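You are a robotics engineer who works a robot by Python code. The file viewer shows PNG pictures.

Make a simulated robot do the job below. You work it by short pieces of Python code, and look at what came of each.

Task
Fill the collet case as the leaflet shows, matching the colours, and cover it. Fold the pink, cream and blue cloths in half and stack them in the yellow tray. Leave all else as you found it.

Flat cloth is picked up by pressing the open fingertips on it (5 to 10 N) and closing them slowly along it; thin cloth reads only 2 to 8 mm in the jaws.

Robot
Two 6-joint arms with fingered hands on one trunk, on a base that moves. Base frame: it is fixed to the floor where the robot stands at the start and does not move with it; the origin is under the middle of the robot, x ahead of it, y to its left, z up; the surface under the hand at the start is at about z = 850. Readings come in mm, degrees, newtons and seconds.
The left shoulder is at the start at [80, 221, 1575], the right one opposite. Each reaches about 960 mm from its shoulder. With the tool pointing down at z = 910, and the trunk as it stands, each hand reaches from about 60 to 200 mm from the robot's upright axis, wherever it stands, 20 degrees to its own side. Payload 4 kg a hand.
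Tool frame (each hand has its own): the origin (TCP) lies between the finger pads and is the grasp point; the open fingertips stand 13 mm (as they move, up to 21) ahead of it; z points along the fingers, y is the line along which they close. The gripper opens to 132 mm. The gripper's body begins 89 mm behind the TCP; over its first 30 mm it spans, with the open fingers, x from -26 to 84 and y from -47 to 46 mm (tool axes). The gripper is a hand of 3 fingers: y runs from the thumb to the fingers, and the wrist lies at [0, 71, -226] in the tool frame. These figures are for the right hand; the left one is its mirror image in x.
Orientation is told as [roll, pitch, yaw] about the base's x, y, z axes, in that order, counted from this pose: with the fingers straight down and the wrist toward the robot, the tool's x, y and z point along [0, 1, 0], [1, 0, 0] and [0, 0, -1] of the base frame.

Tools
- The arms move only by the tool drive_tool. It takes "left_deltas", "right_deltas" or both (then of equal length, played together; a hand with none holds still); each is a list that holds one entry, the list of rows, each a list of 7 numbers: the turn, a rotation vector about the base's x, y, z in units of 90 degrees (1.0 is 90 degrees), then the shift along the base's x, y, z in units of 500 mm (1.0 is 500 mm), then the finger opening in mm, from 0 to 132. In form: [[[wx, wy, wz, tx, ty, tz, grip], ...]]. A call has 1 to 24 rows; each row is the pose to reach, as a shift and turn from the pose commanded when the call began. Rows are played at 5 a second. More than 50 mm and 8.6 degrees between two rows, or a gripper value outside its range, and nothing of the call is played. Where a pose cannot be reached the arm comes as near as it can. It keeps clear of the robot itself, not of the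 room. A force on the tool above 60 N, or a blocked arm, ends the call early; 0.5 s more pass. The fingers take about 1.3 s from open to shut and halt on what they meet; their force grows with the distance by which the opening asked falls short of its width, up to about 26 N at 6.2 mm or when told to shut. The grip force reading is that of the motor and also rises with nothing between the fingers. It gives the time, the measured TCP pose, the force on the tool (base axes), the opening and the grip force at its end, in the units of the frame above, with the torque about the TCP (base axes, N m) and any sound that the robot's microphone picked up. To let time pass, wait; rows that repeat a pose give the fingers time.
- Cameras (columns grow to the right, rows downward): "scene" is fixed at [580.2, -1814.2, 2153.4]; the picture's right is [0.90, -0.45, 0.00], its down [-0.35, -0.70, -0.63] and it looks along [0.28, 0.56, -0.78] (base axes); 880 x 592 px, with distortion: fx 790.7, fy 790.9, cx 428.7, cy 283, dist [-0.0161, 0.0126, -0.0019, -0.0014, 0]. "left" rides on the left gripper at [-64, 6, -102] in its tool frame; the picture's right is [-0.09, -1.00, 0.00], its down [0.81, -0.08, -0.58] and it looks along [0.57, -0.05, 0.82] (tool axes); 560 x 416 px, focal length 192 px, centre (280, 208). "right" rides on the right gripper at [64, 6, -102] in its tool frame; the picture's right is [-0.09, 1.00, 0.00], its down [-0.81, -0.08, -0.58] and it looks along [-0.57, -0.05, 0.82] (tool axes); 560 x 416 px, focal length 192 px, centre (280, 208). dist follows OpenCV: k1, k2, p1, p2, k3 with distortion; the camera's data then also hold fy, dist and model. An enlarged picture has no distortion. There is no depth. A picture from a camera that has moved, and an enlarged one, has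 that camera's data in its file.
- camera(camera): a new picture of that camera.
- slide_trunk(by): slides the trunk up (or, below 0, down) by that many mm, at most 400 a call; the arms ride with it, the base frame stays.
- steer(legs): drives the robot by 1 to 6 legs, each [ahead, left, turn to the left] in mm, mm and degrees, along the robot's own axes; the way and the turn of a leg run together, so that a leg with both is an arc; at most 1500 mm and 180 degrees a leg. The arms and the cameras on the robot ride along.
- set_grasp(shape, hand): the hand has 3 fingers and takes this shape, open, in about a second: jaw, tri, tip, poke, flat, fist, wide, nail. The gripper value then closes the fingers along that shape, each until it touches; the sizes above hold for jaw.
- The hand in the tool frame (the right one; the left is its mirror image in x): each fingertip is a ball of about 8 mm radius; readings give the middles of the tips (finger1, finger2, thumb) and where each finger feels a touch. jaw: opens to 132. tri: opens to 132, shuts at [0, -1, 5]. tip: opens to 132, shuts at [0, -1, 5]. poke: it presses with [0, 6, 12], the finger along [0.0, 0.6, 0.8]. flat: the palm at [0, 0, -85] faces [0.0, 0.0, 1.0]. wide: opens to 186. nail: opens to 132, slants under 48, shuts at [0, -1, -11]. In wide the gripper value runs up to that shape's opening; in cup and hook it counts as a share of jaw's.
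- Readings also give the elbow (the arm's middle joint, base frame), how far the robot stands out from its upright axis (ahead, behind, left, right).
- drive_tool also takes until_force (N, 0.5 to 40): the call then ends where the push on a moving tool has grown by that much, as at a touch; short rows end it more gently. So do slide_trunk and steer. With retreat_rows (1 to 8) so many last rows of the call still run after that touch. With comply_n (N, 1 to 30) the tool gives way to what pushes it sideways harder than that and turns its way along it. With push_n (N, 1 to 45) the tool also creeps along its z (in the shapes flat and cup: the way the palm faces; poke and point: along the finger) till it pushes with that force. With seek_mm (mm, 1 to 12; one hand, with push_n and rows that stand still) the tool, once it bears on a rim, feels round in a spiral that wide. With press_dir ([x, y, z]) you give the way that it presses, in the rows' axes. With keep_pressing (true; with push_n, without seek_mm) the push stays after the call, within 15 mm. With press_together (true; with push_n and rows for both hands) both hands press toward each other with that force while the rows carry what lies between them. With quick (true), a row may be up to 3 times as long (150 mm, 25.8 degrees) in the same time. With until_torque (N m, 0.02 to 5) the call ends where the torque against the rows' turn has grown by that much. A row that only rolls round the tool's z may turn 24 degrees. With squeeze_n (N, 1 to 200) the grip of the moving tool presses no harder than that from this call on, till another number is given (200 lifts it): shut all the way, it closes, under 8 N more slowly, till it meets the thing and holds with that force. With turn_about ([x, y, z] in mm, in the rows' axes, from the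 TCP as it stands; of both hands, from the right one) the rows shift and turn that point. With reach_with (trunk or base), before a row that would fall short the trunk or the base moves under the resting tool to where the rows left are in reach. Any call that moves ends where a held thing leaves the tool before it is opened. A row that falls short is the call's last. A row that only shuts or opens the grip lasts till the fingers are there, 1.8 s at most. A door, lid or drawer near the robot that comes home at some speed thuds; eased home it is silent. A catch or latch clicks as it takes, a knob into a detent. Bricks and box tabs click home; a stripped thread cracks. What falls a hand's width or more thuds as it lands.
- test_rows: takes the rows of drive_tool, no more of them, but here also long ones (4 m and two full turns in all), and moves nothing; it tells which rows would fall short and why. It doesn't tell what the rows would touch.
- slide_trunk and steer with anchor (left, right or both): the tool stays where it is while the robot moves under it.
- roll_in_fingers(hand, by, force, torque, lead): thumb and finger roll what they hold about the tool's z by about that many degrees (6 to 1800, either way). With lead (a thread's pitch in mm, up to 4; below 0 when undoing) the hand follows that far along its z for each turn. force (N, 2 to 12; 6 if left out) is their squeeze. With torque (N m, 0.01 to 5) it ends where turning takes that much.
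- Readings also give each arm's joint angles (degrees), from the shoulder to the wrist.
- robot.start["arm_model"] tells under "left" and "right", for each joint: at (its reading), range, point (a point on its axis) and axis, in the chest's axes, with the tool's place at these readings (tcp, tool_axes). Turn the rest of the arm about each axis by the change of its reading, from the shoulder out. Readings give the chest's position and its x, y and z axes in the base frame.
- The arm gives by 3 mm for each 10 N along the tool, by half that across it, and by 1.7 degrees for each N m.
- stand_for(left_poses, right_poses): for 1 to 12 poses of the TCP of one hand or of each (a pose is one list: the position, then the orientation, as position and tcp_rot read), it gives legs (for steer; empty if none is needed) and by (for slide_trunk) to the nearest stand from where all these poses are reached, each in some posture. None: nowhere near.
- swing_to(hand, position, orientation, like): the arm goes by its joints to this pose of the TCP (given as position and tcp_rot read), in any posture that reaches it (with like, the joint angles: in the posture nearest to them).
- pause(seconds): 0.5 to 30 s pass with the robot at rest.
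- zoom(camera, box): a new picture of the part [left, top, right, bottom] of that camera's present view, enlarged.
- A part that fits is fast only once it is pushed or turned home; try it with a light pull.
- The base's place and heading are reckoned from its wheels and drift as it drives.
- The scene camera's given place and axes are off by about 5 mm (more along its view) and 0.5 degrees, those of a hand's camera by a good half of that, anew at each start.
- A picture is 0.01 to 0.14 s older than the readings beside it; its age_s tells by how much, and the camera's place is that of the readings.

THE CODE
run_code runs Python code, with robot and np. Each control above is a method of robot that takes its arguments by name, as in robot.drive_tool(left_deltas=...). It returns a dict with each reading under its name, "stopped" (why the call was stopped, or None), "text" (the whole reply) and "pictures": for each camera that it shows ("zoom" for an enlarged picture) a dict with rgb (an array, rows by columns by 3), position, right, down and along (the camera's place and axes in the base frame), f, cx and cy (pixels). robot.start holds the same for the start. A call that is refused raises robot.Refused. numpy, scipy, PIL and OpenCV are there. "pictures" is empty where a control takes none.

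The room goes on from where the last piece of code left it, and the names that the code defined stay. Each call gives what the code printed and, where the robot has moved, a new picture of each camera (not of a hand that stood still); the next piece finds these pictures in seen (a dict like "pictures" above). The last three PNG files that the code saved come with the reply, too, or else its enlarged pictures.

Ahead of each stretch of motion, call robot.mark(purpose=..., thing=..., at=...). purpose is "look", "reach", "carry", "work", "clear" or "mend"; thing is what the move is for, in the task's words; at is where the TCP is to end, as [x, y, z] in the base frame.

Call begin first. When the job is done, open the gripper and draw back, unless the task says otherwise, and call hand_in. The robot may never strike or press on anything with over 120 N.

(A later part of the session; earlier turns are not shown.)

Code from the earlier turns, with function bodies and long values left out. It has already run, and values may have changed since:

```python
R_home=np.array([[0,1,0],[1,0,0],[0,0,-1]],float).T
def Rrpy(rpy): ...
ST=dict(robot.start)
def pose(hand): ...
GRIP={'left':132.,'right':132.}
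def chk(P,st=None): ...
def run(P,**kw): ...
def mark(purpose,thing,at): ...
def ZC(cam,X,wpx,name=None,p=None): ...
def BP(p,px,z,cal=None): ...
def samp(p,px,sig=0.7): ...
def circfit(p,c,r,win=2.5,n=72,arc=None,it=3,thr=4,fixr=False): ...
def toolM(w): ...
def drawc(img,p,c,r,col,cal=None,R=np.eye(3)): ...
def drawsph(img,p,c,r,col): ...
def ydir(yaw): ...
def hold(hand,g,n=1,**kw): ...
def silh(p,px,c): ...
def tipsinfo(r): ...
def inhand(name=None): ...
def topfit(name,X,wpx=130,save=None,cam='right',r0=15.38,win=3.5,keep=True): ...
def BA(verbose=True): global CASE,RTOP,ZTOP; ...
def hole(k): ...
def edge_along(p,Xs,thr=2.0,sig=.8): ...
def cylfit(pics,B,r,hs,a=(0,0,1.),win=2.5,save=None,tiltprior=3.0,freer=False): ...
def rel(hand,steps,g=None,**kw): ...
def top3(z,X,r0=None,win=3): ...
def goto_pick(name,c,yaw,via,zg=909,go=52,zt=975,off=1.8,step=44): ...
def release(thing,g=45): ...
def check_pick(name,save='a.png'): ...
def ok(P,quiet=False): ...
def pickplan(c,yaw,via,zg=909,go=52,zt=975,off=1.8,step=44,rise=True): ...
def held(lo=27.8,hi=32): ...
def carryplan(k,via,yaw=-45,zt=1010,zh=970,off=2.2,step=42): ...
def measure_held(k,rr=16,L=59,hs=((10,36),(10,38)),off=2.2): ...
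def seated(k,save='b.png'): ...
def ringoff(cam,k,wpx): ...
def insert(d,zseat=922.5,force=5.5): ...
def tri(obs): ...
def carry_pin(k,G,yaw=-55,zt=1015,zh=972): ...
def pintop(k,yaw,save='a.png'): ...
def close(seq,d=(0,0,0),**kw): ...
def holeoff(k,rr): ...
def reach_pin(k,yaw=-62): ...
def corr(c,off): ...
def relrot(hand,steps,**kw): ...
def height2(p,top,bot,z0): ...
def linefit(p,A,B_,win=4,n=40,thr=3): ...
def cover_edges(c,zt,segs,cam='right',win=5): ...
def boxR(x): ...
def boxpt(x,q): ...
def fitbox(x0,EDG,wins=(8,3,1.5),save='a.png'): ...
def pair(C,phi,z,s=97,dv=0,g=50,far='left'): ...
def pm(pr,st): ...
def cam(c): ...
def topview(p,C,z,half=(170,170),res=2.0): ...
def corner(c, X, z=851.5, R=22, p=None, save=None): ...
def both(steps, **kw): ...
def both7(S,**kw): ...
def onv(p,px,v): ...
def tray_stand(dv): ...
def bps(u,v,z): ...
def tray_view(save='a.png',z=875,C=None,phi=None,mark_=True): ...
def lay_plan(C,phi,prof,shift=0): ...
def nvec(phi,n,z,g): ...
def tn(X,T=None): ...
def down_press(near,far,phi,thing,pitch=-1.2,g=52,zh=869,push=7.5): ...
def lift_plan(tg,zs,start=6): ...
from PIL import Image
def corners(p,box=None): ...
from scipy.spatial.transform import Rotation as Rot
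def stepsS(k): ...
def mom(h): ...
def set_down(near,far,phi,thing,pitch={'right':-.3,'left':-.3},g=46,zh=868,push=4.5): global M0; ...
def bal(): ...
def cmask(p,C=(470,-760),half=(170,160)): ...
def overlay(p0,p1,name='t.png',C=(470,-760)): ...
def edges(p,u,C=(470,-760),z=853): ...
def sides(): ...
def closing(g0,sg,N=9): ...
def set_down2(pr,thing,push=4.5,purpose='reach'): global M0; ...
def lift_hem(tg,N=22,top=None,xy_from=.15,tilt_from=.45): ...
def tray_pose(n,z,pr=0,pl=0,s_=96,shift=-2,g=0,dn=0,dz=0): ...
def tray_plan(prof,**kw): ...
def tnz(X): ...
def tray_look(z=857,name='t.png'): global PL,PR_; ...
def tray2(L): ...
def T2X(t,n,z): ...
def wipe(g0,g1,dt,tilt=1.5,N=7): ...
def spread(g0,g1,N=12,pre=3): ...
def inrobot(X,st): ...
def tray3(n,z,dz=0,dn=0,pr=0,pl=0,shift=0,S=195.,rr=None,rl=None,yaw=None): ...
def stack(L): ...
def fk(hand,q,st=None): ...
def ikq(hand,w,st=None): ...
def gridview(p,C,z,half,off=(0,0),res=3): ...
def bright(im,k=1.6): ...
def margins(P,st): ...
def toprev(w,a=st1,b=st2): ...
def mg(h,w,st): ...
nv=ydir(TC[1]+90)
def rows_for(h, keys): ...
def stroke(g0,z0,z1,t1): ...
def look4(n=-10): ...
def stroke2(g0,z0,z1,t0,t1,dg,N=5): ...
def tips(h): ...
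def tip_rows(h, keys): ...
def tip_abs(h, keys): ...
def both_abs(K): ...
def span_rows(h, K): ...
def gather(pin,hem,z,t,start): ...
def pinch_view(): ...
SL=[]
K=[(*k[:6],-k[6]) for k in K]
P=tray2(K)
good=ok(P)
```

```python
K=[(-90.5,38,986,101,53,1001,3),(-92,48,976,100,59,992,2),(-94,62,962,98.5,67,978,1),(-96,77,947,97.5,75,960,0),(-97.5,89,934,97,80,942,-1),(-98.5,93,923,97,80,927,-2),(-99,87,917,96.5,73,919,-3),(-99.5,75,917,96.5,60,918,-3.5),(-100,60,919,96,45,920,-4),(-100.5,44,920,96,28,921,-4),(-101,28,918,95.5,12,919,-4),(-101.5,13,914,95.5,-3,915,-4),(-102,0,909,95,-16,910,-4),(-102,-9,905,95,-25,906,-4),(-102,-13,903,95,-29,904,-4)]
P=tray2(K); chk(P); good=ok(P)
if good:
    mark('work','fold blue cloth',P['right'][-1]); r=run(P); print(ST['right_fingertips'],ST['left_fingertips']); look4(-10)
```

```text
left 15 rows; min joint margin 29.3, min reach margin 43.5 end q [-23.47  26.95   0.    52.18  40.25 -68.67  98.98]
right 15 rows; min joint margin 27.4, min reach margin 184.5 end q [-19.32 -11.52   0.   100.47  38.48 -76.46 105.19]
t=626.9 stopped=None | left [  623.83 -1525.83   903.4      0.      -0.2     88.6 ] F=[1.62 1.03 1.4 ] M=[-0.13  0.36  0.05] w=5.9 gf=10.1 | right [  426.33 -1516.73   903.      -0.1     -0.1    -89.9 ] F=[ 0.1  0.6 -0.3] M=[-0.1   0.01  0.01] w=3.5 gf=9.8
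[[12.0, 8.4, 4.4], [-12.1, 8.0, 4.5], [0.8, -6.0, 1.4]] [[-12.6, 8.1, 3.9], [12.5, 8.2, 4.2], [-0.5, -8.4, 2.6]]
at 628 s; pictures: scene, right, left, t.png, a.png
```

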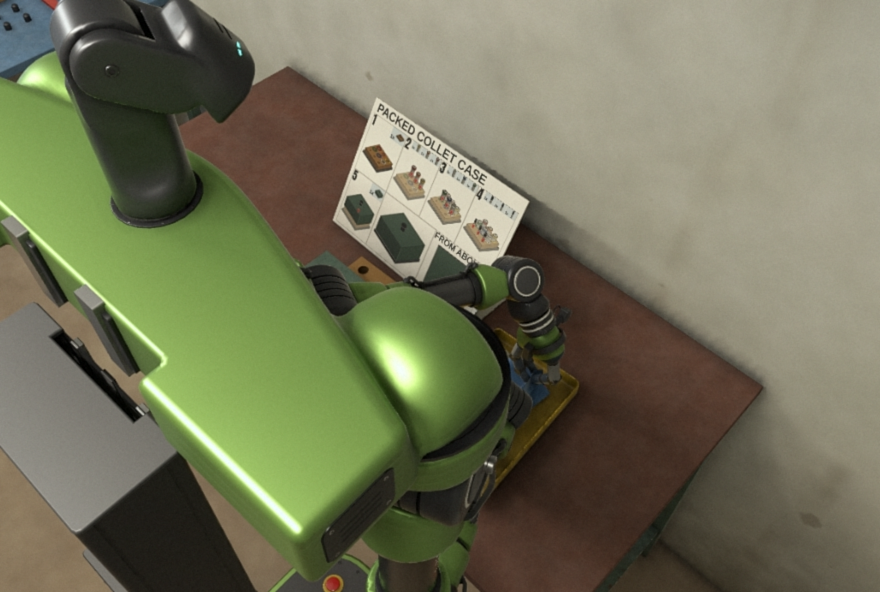

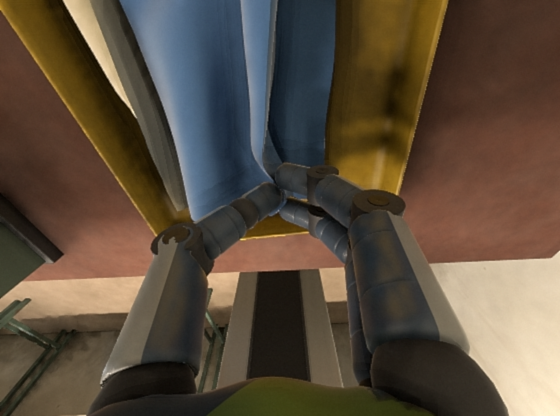

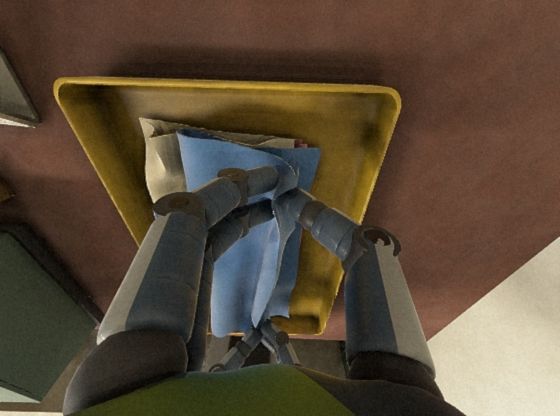

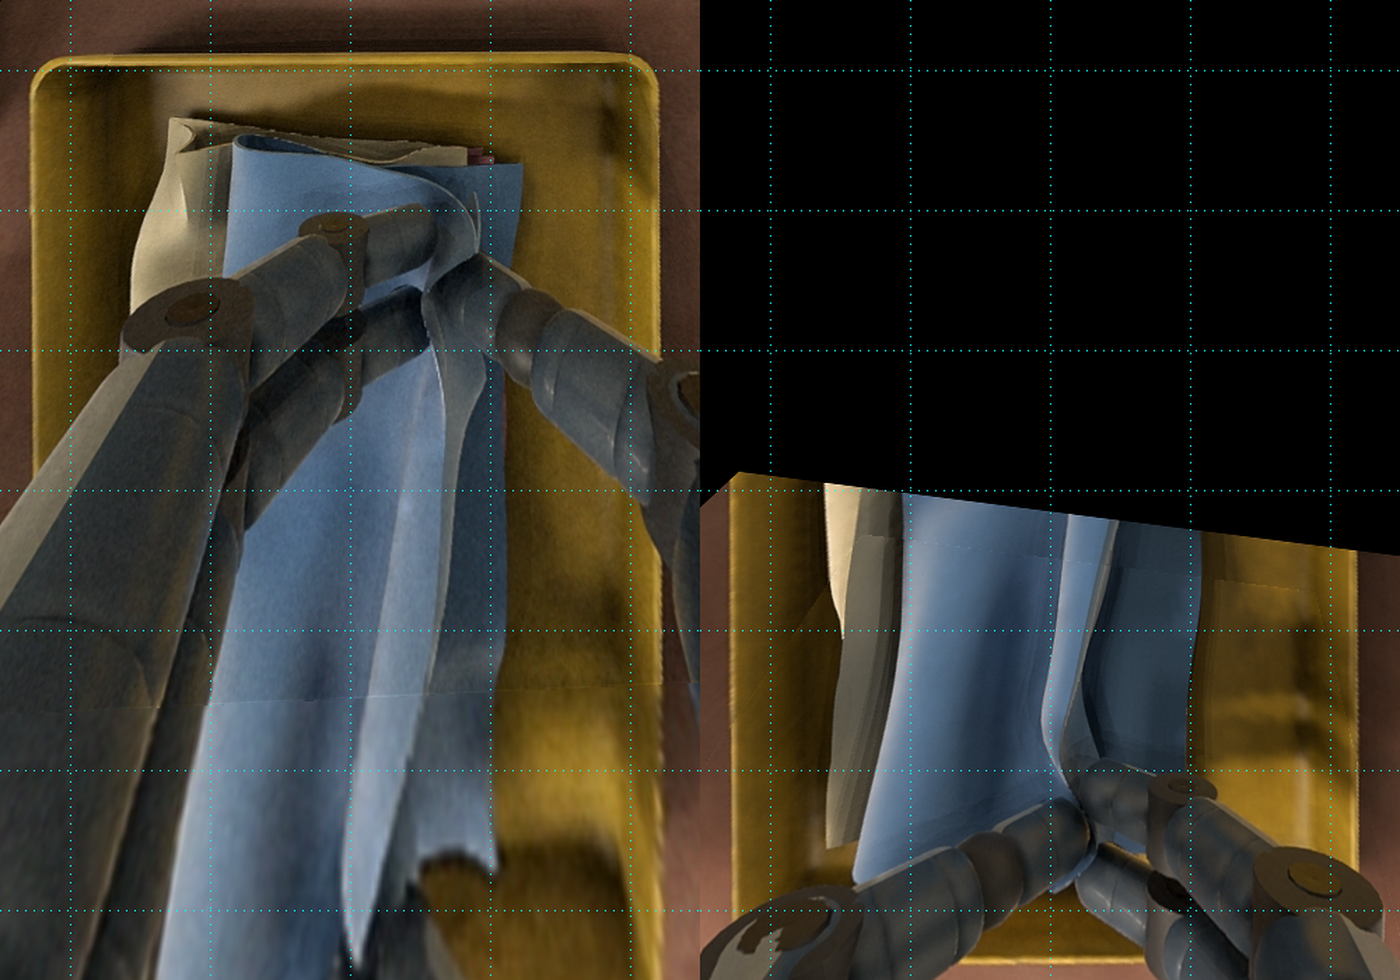

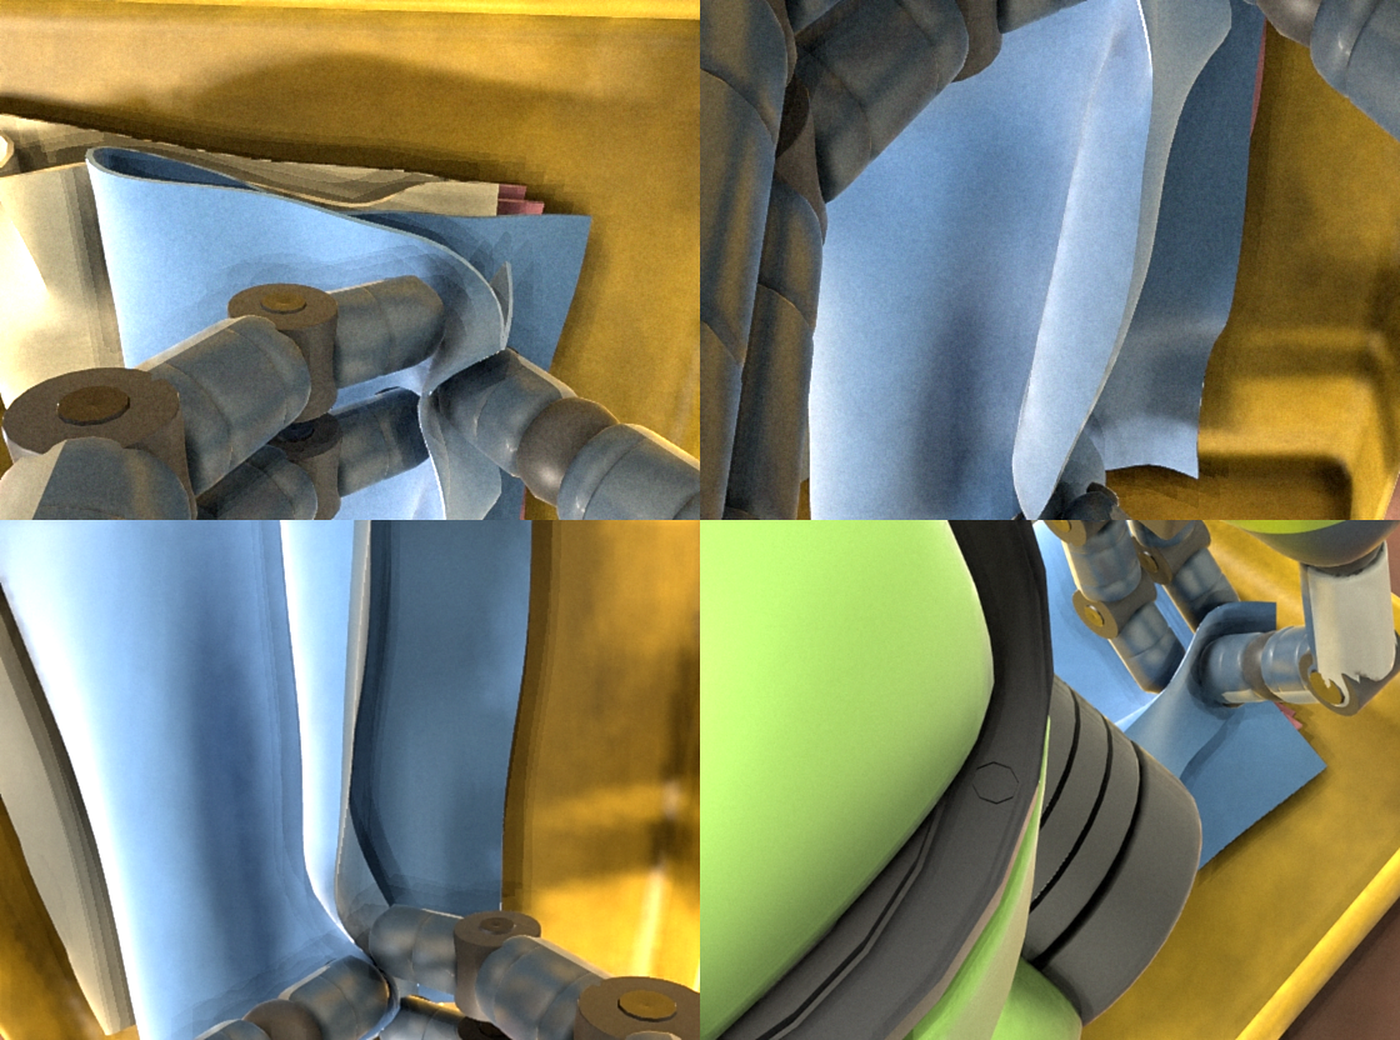

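```python
K=[(-102,-13,902,95,-27.5,903,-4),(-102,-12.5,899,95,-25,900,-4),(-102,-12,894,95,-22,895,-3.5),(-102,-10.5,888,95,-19,889,-3),(-102,-8.5,882,95,-16.5,883,-2.5),(-102,-7,878,95,-15,879,-2.5),(-102,-6.5,876,95,-14.5,877,-2.5)]
P=tray2(K); good=ok(P)
if good:
    M0={h:mom(h) for h in P}
    mark('work','fold blue cloth',P['right'][-1]); r=run(P); bal(); print(tips('left'),tips('right')); look4(-15); pinch_view()
```

```text
t=629.6 stopped=None | left [  623.46 -1511.21   877.5     -0.1      0.      89.1 ] F=[1.94 0.71 2.2 ] M=[-0.14  0.4   0.04] w=5.9 gf=9.3 | right [  426.36 -1509.87   876.2     -0.2     -0.1    -88.9 ] F=[0.41 0.28 0.6 ] M=[-0.08  0.01  0.01] w=3.5 gf=9.7
left press 0.8 N, acts at -11 mm (left of TCP) Fv 0.7
right press 0.9 N, acts at +21 mm (left of TCP) Fv 0.3
[[108.   -7.1 873.6]
 [ 83.   -5.7 873.3]
 [ 95.1 -23.  874.9]] [[ -90.1  -14.9  871.8]
 [-114.2  -14.1  871.8]
 [-101.    -0.3  874.8]]
at 630 s; pictures: scene, right, left, t.png, a.png, b.png
```

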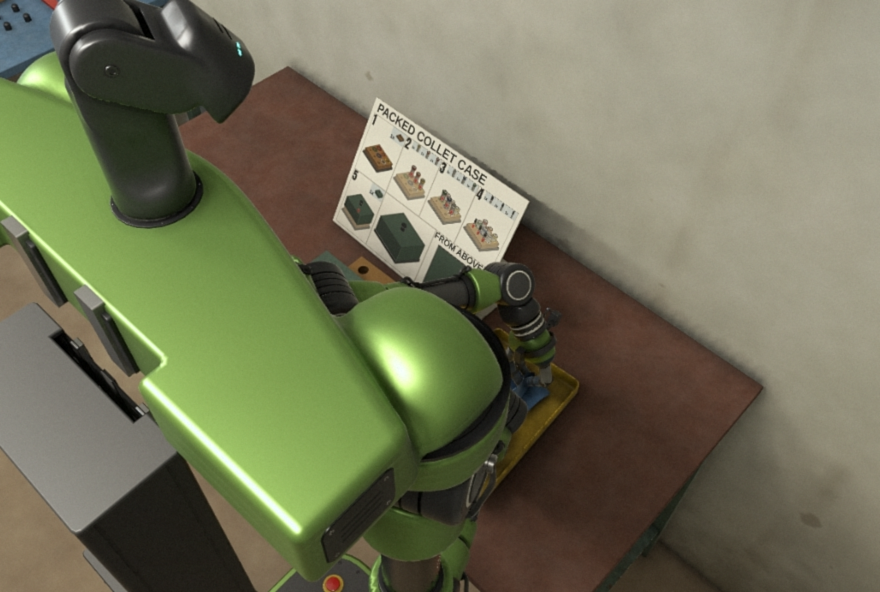

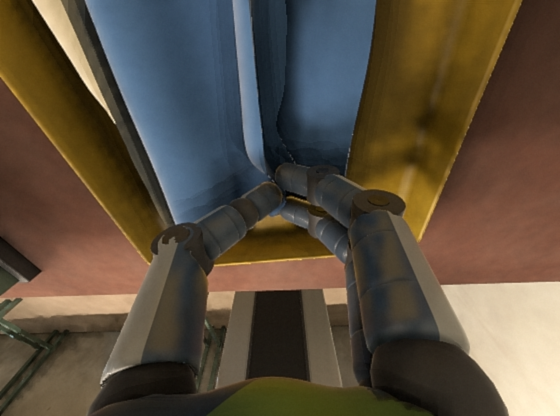

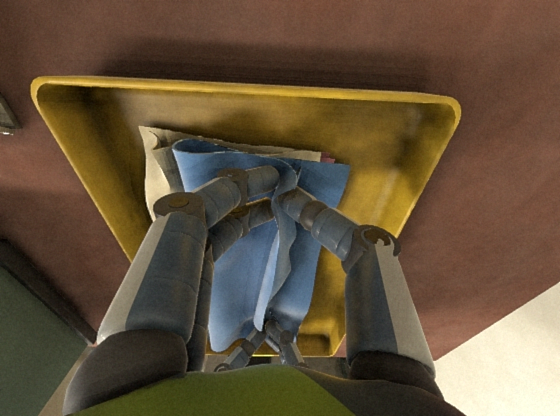

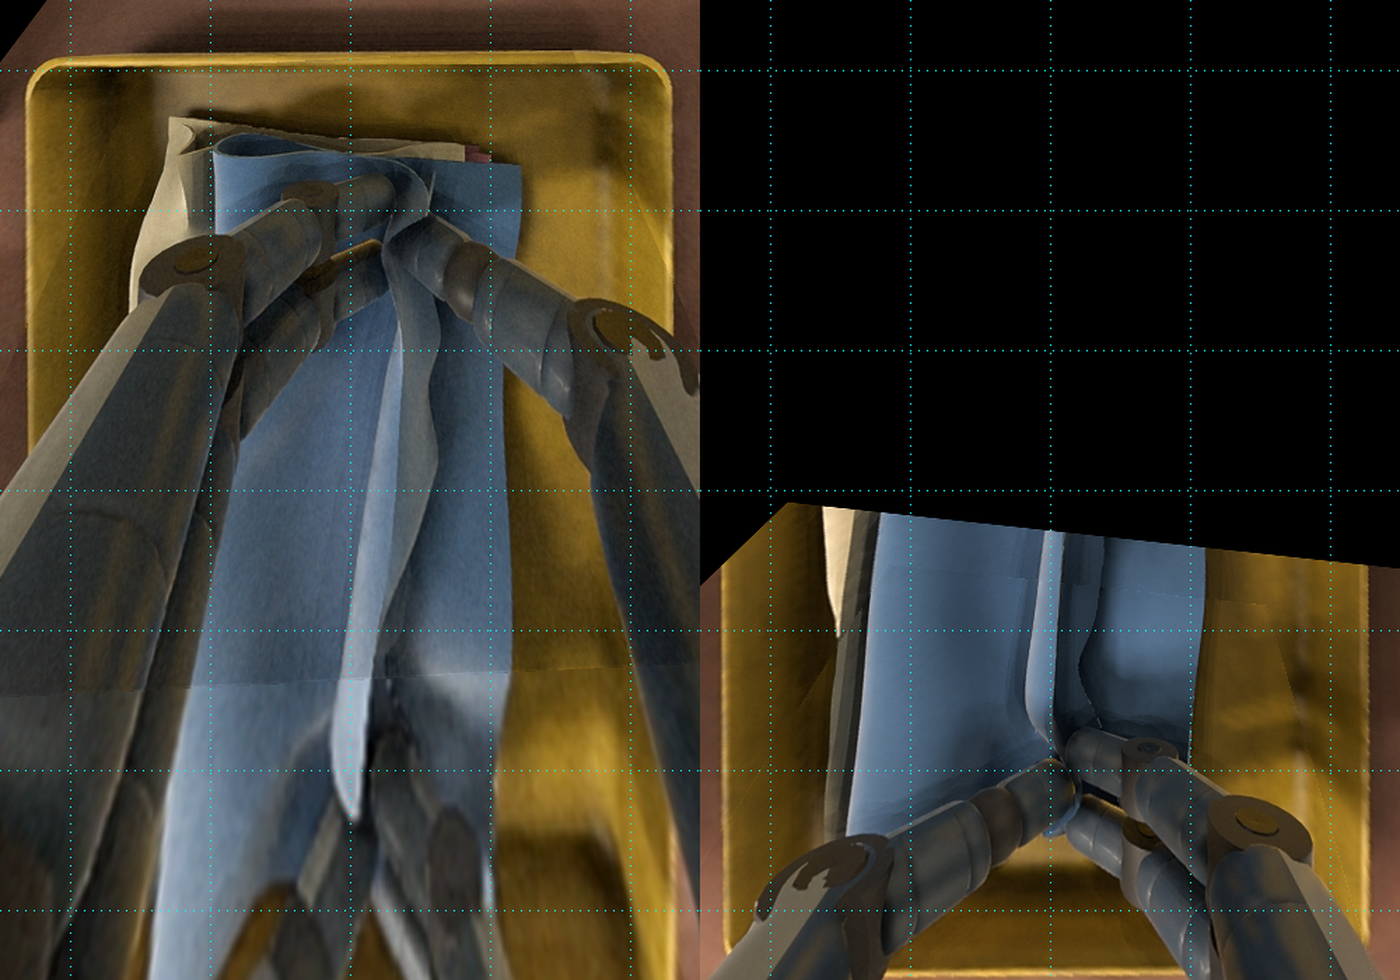

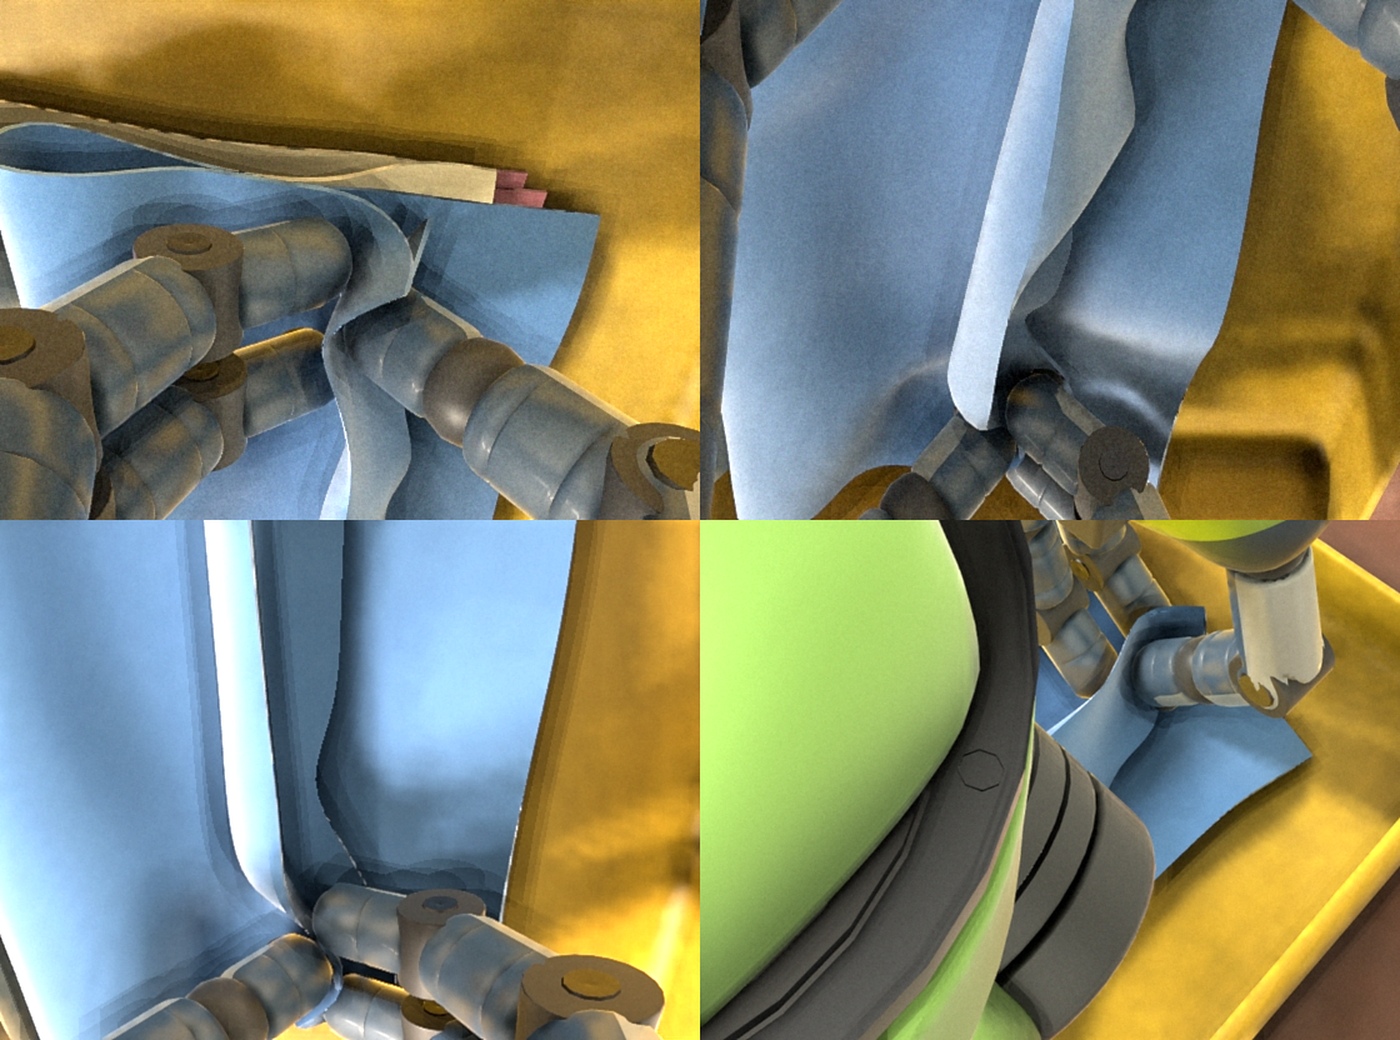

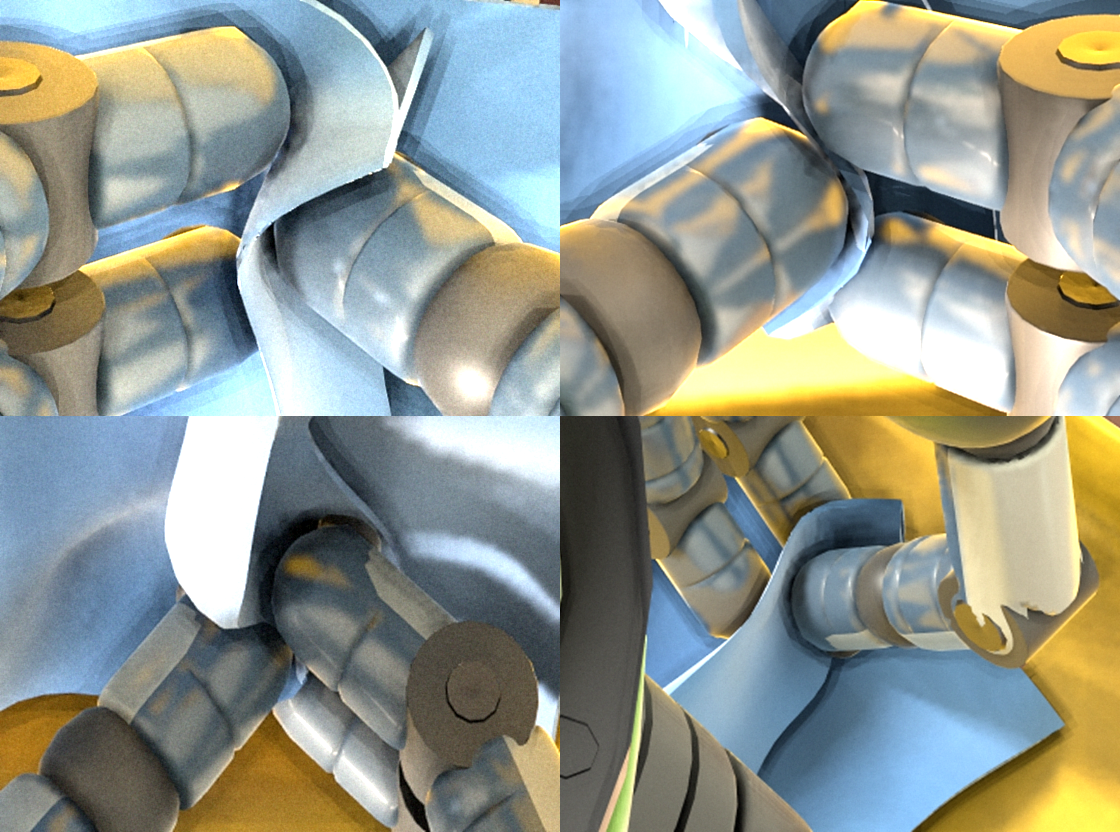

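```python
KL=[(-6.3,862,-23,862.3,95.3,0),(-6.3,860,-23,860.8,95.3,0),(-6.3,859.6,-31,861,95.5,None),(-6.3,859.6,-38.5,860.4,95.7,None),(-6.3,859.6,-46,859,96,None),(-6.3,859.6,-53.5,857.6,96.2,None),(-6.3,860,-61,857.2,96.4,None),
    (-3,867,-65,865,96.4,None),(0,880,-69,879,96.4,None),(3,895,-73,895,96.4,None),(5,910,-76,910,96.4,None),(5,920,-76,920,96.4,None),(5,924,-76,924,96.4,None)]
KR=[(1,860.5,-15.5,861,-102,0),(1,858.4,-15.5,859.4,-102,0),(1,858,-23,859.4,-102.2,None),(1,858,-30,859,-102.4,None),(1,858,-37,858.2,-102.6,None),(1,858,-44,857.2,-102.8,None),(1,858.4,-51,856.8,-103,None),
    (4,866,-55,865,-103,None),(7,880,-59,879,-103,None),(10,895,-63,895,-103,None),(12,910,-66,910,-103,None),(12,920,-66,920,-103,None),(12,924,-66,924,-103,None)]
S={'left':span_rows('left',KL),'right':span_rows('right',KR)}
print(np.round(S['left'],1)[:8]);print(np.round(S['right'],1)[:8])
mark('work','fold blue cloth',T2X(-103,-25,870))
r=both7(S); print(tips('left'));print(tips('right')); look4(-10)
```

```text
[[  0.3  -0.   -3.   -1.    0.    0.    0. ]
 [  0.3   0.1  -4.7  -2.7   0.    0.    0. ]
 [  0.6  -3.8  -4.8  -3.2   0.    0.    7.7]
 [  1.   -7.7  -5.1  -1.4   0.    0.   15.2]
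 [  1.4 -11.6  -5.8   0.9   0.    0.   22.7]
 [  1.7 -15.5  -6.5   2.4   0.    0.   30.2]
 [  2.1 -19.3  -6.5   2.9   0.    0.   37.8]
 [  2.1 -19.5   0.9   1.8   0.    0.   45. ]]
[[ -0.1  -0.8  -3.1  -1.6   0.    0.    0. ]
 [ -0.1  -0.7  -4.9  -3.4   0.    0.    0. ]
 [ -0.1  -4.4  -5.1  -3.2   0.    0.    7. ]
 [ -0.2  -8.1  -5.3  -1.7   0.    0.   14. ]
 [ -0.3 -11.7  -5.7  -0.2   0.    0.   21. ]
 [ -0.3 -15.3  -6.2   1.1   0.    0.   28. ]
 [ -0.4 -18.8  -6.2   1.9   0.    0.   35. ]
 [ -0.4 -19.3   1.7   1.1   0.    0.   42. ]]
t=632.9 stopped=None | right [  426.19 -1530.65   936.1     -0.3      0.3    -88.8 ] F=[ 0.13  0.38 -1.1 ] M=[-0.01  0.03  0.01] w=60.8 gf=0.1 | left [  625.57 -1532.14   936.       0.1      0.      89.2 ] F=[2.03 0.99 0.9 ] M=[-0.14  0.39  0.01] w=63.7 gf=0.0
right [[11.6, 37.7, 5.3], [-11.8, 37.8, 5.7], [0.0, -39.9, 3.8]] None None
left [[-11.9, 40.8, 5.3], [12.8, 40.4, 5.2], [-0.3, -41.0, 4.2]] None None
[[110.3   4.6 930.7]
 [ 85.6   5.5 930.8]
 [ 94.7 -76.5 931.8]]
[[ -91.8  -64.9  930.5]
 [-115.2  -64.7  930.3]
 [-102.3   12.8  932.5]]
at 633 s; pictures: scene, right, left, t.png, a.png
```

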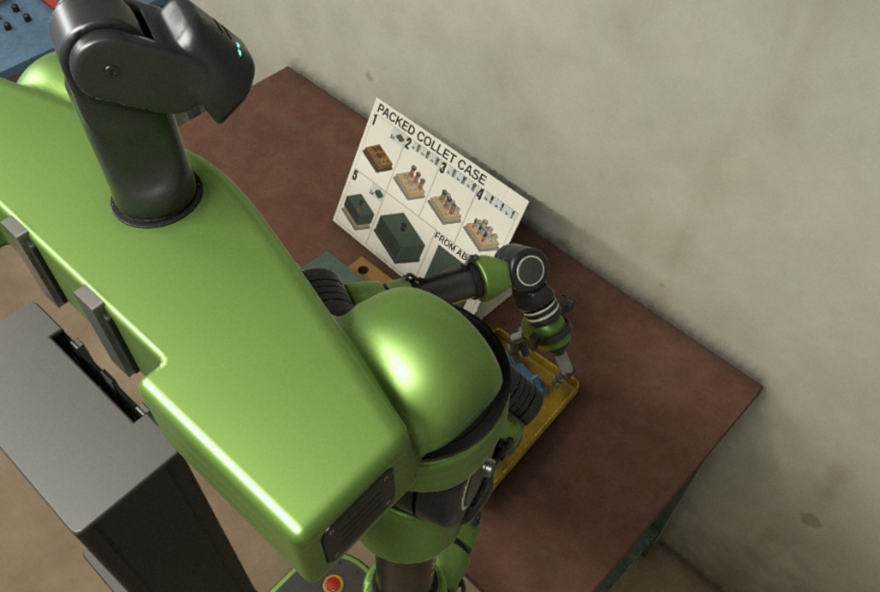

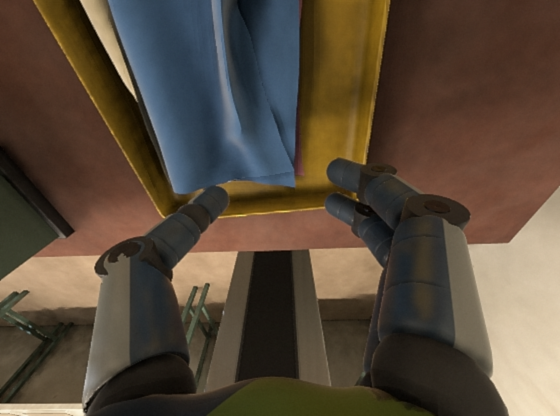

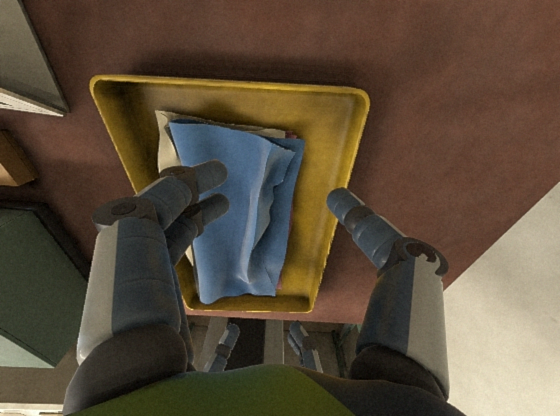

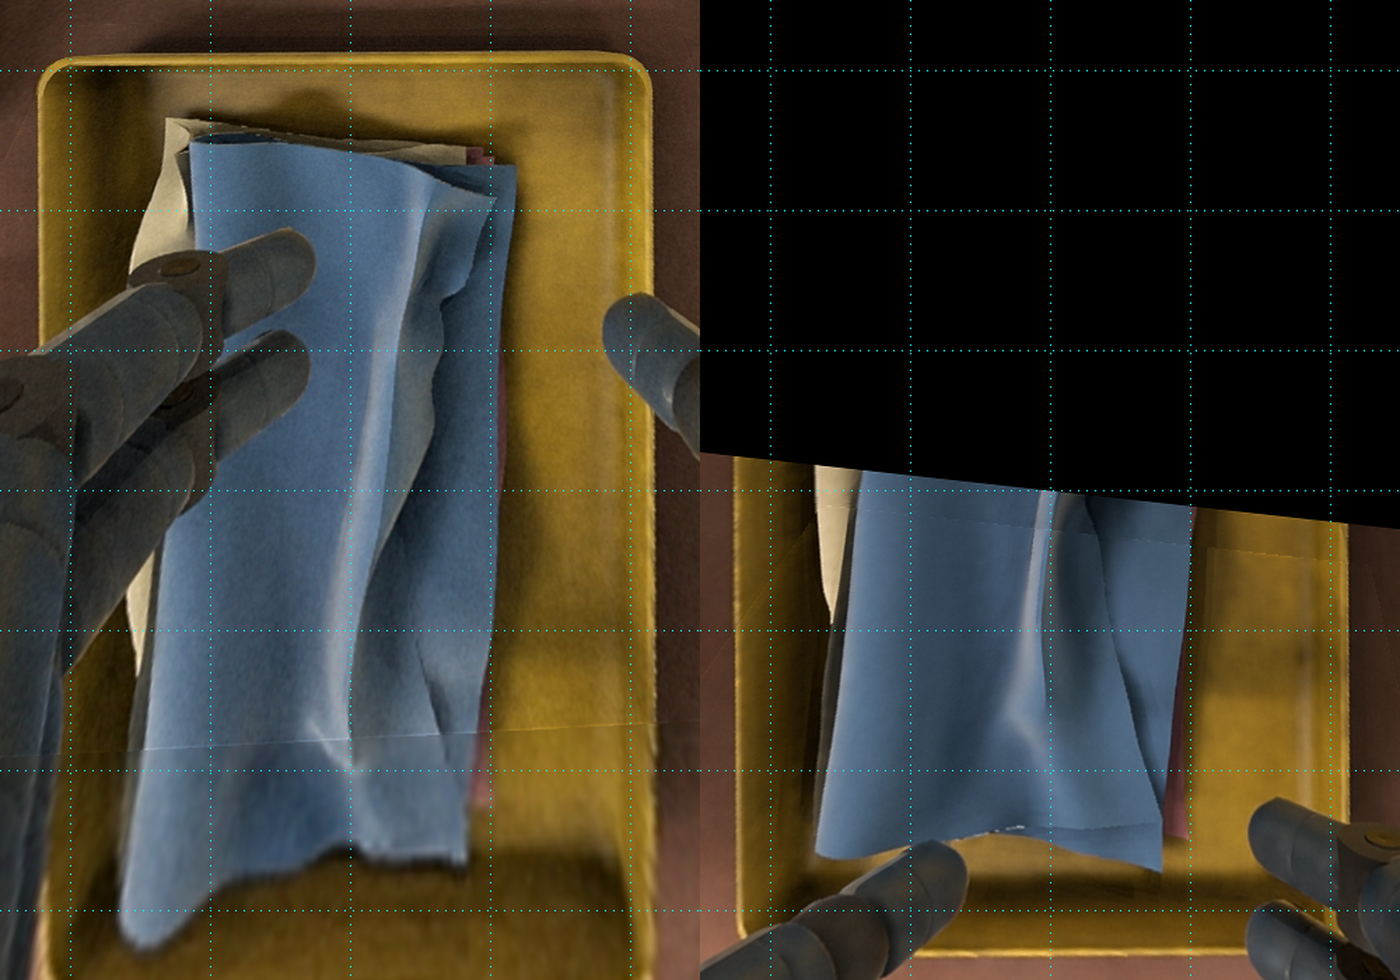

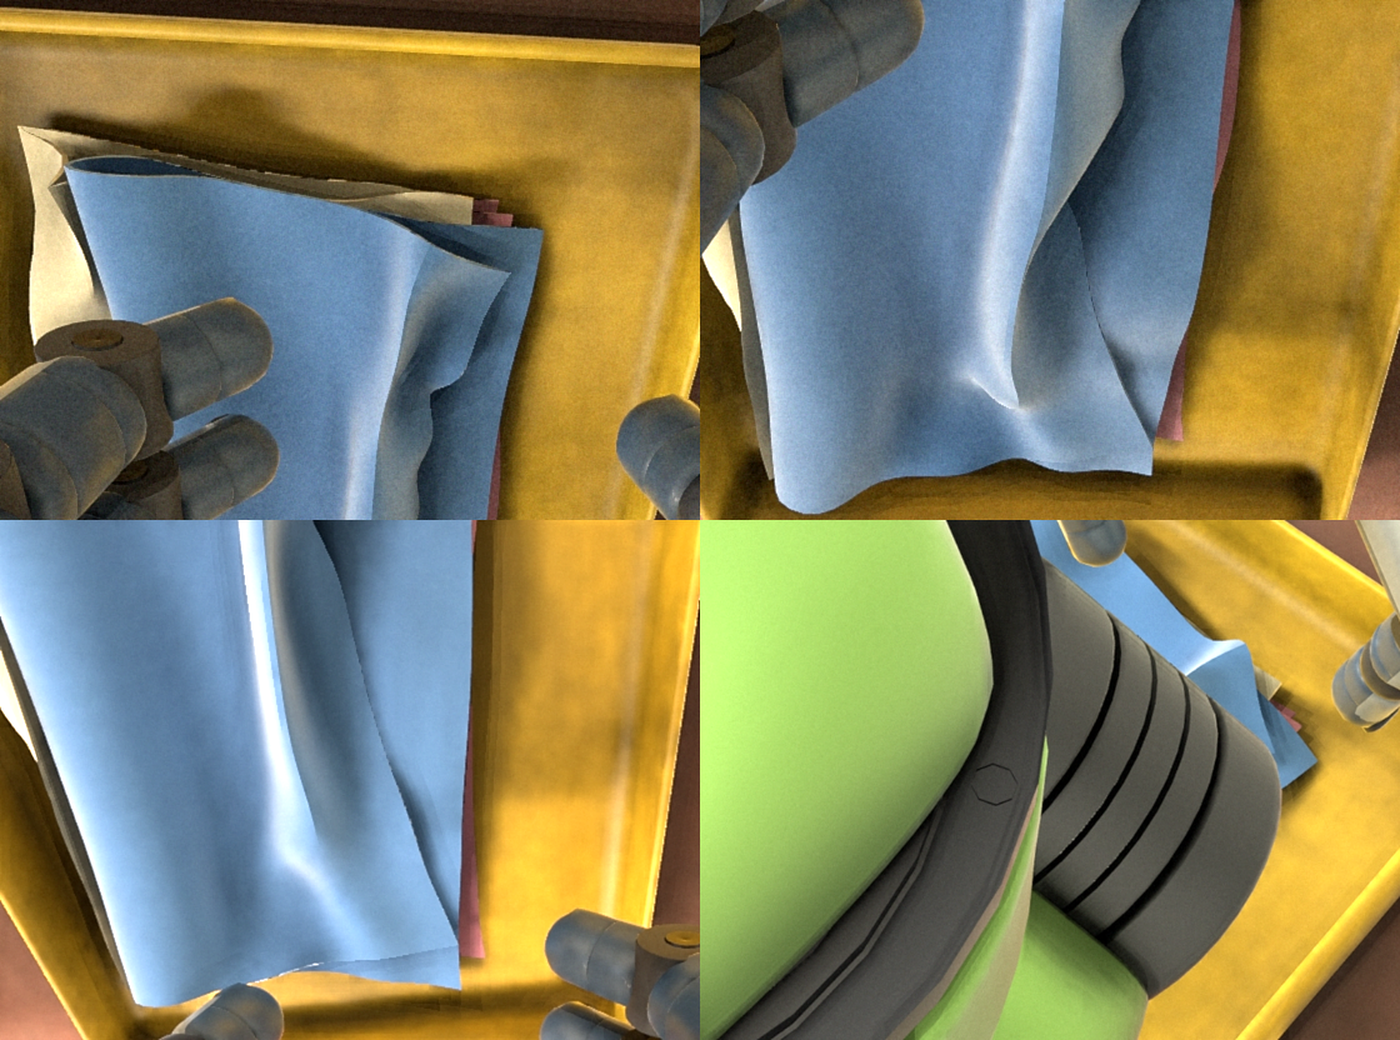

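```python
KR=[(13,922,-62,922,-96,None),(14,917,-52,917,-76,None),(15,910,-40,910,-50,None),(16,902,-27,902,-25,None),(15,894,-19,894,-10,None),(13,888,-16,888,-5,12),(17,877,-12,877,-5,12),
    (27,866,-9,867,-5,None),(33,858.6,-10,860,-5,None),(33,858.2,-17.5,859.6,-5,None),(33,858.2,-25,859.6,-5,None),(33,858.2,-32.5,859.3,-5,None),(33,858.2,-40,858.4,-5,None),(33,858.6,-47.5,857.6,-5,None),
    (36,867,-52,866,-5,None),(39,881,-56,880,-5,None),(42,897,-60,897,-5,None),(44,912,-63,912,-5,None),(44,922,-63,922,-5,None),(44,926,-63,926,-5,None)]
SR=span_rows('right',KR)
dL=T2X(126,25,1005)-pose('left')[:3]; fr=[.08,.25,.5,.75,.92,1]+[1]*(len(SR)-6)
SL=[(*(dL*x),0,0,0,GRIP['left']) for x in fr]
def S2P(S):
    P={}
    for h in S:
        w=pose(h); W=[]
        for s in S[h]:
            R=Rot.from_rotvec(np.radians(s[3:6])).as_matrix()@Rrpy(w[3:6]); W.append(np.r_[w[:3]+np.array(s[:3]),Rot.from_matrix(R@R_home.T).as_euler('xyz',degrees=True),s[6]])
        P[h]=np.array(W)
    return P
S={'left':SL,'right':SR}; P=S2P(S); chk(P); good=ok(P); print(good)
if good:
    mark('work','fold blue cloth',T2X(-5,-7,871))
    r=both7(S); print(tips('right')); look4(-10)
```

```text
left 20 rows; min joint margin 29.1, min reach margin 63.4 end q [-16.92  25.74   0.    71.17  38.46 -85.9  106.32]
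right 20 rows; min joint margin 30.8, min reach margin 114.2 end q [-15.32   2.84   0.    91.57  38.81 -84.2  104.71]
True
t=637.3 stopped=None | right [  523.27 -1509.18   938.2     -0.3      0.     -88.9 ] F=[-0.1  -0.28 -1.  ] M=[0.06 0.01 0.  ] w=89.0 gf=0.1 | left [  652.86 -1470.68  1005.2      0.1      0.      89.2 ] F=[2.19 0.83 0.7 ] M=[-0.11  0.42  0.02] w=63.7 gf=0.1
right [[11.4, 52.4, 4.7], [-11.7, 53.3, 5.5], [0.0, -53.9, 4.4]] None None
left [[-11.9, 40.8, 5.3], [12.8, 40.4, 5.2], [-0.3, -41.0, 4.2]] None None
[[  5.5 -61.6 933.4]
 [-17.6 -62.1 932.8]
 [ -4.2  44.9 933.8]]
at 637 s; pictures: scene, right, left, t.png, a.png
```

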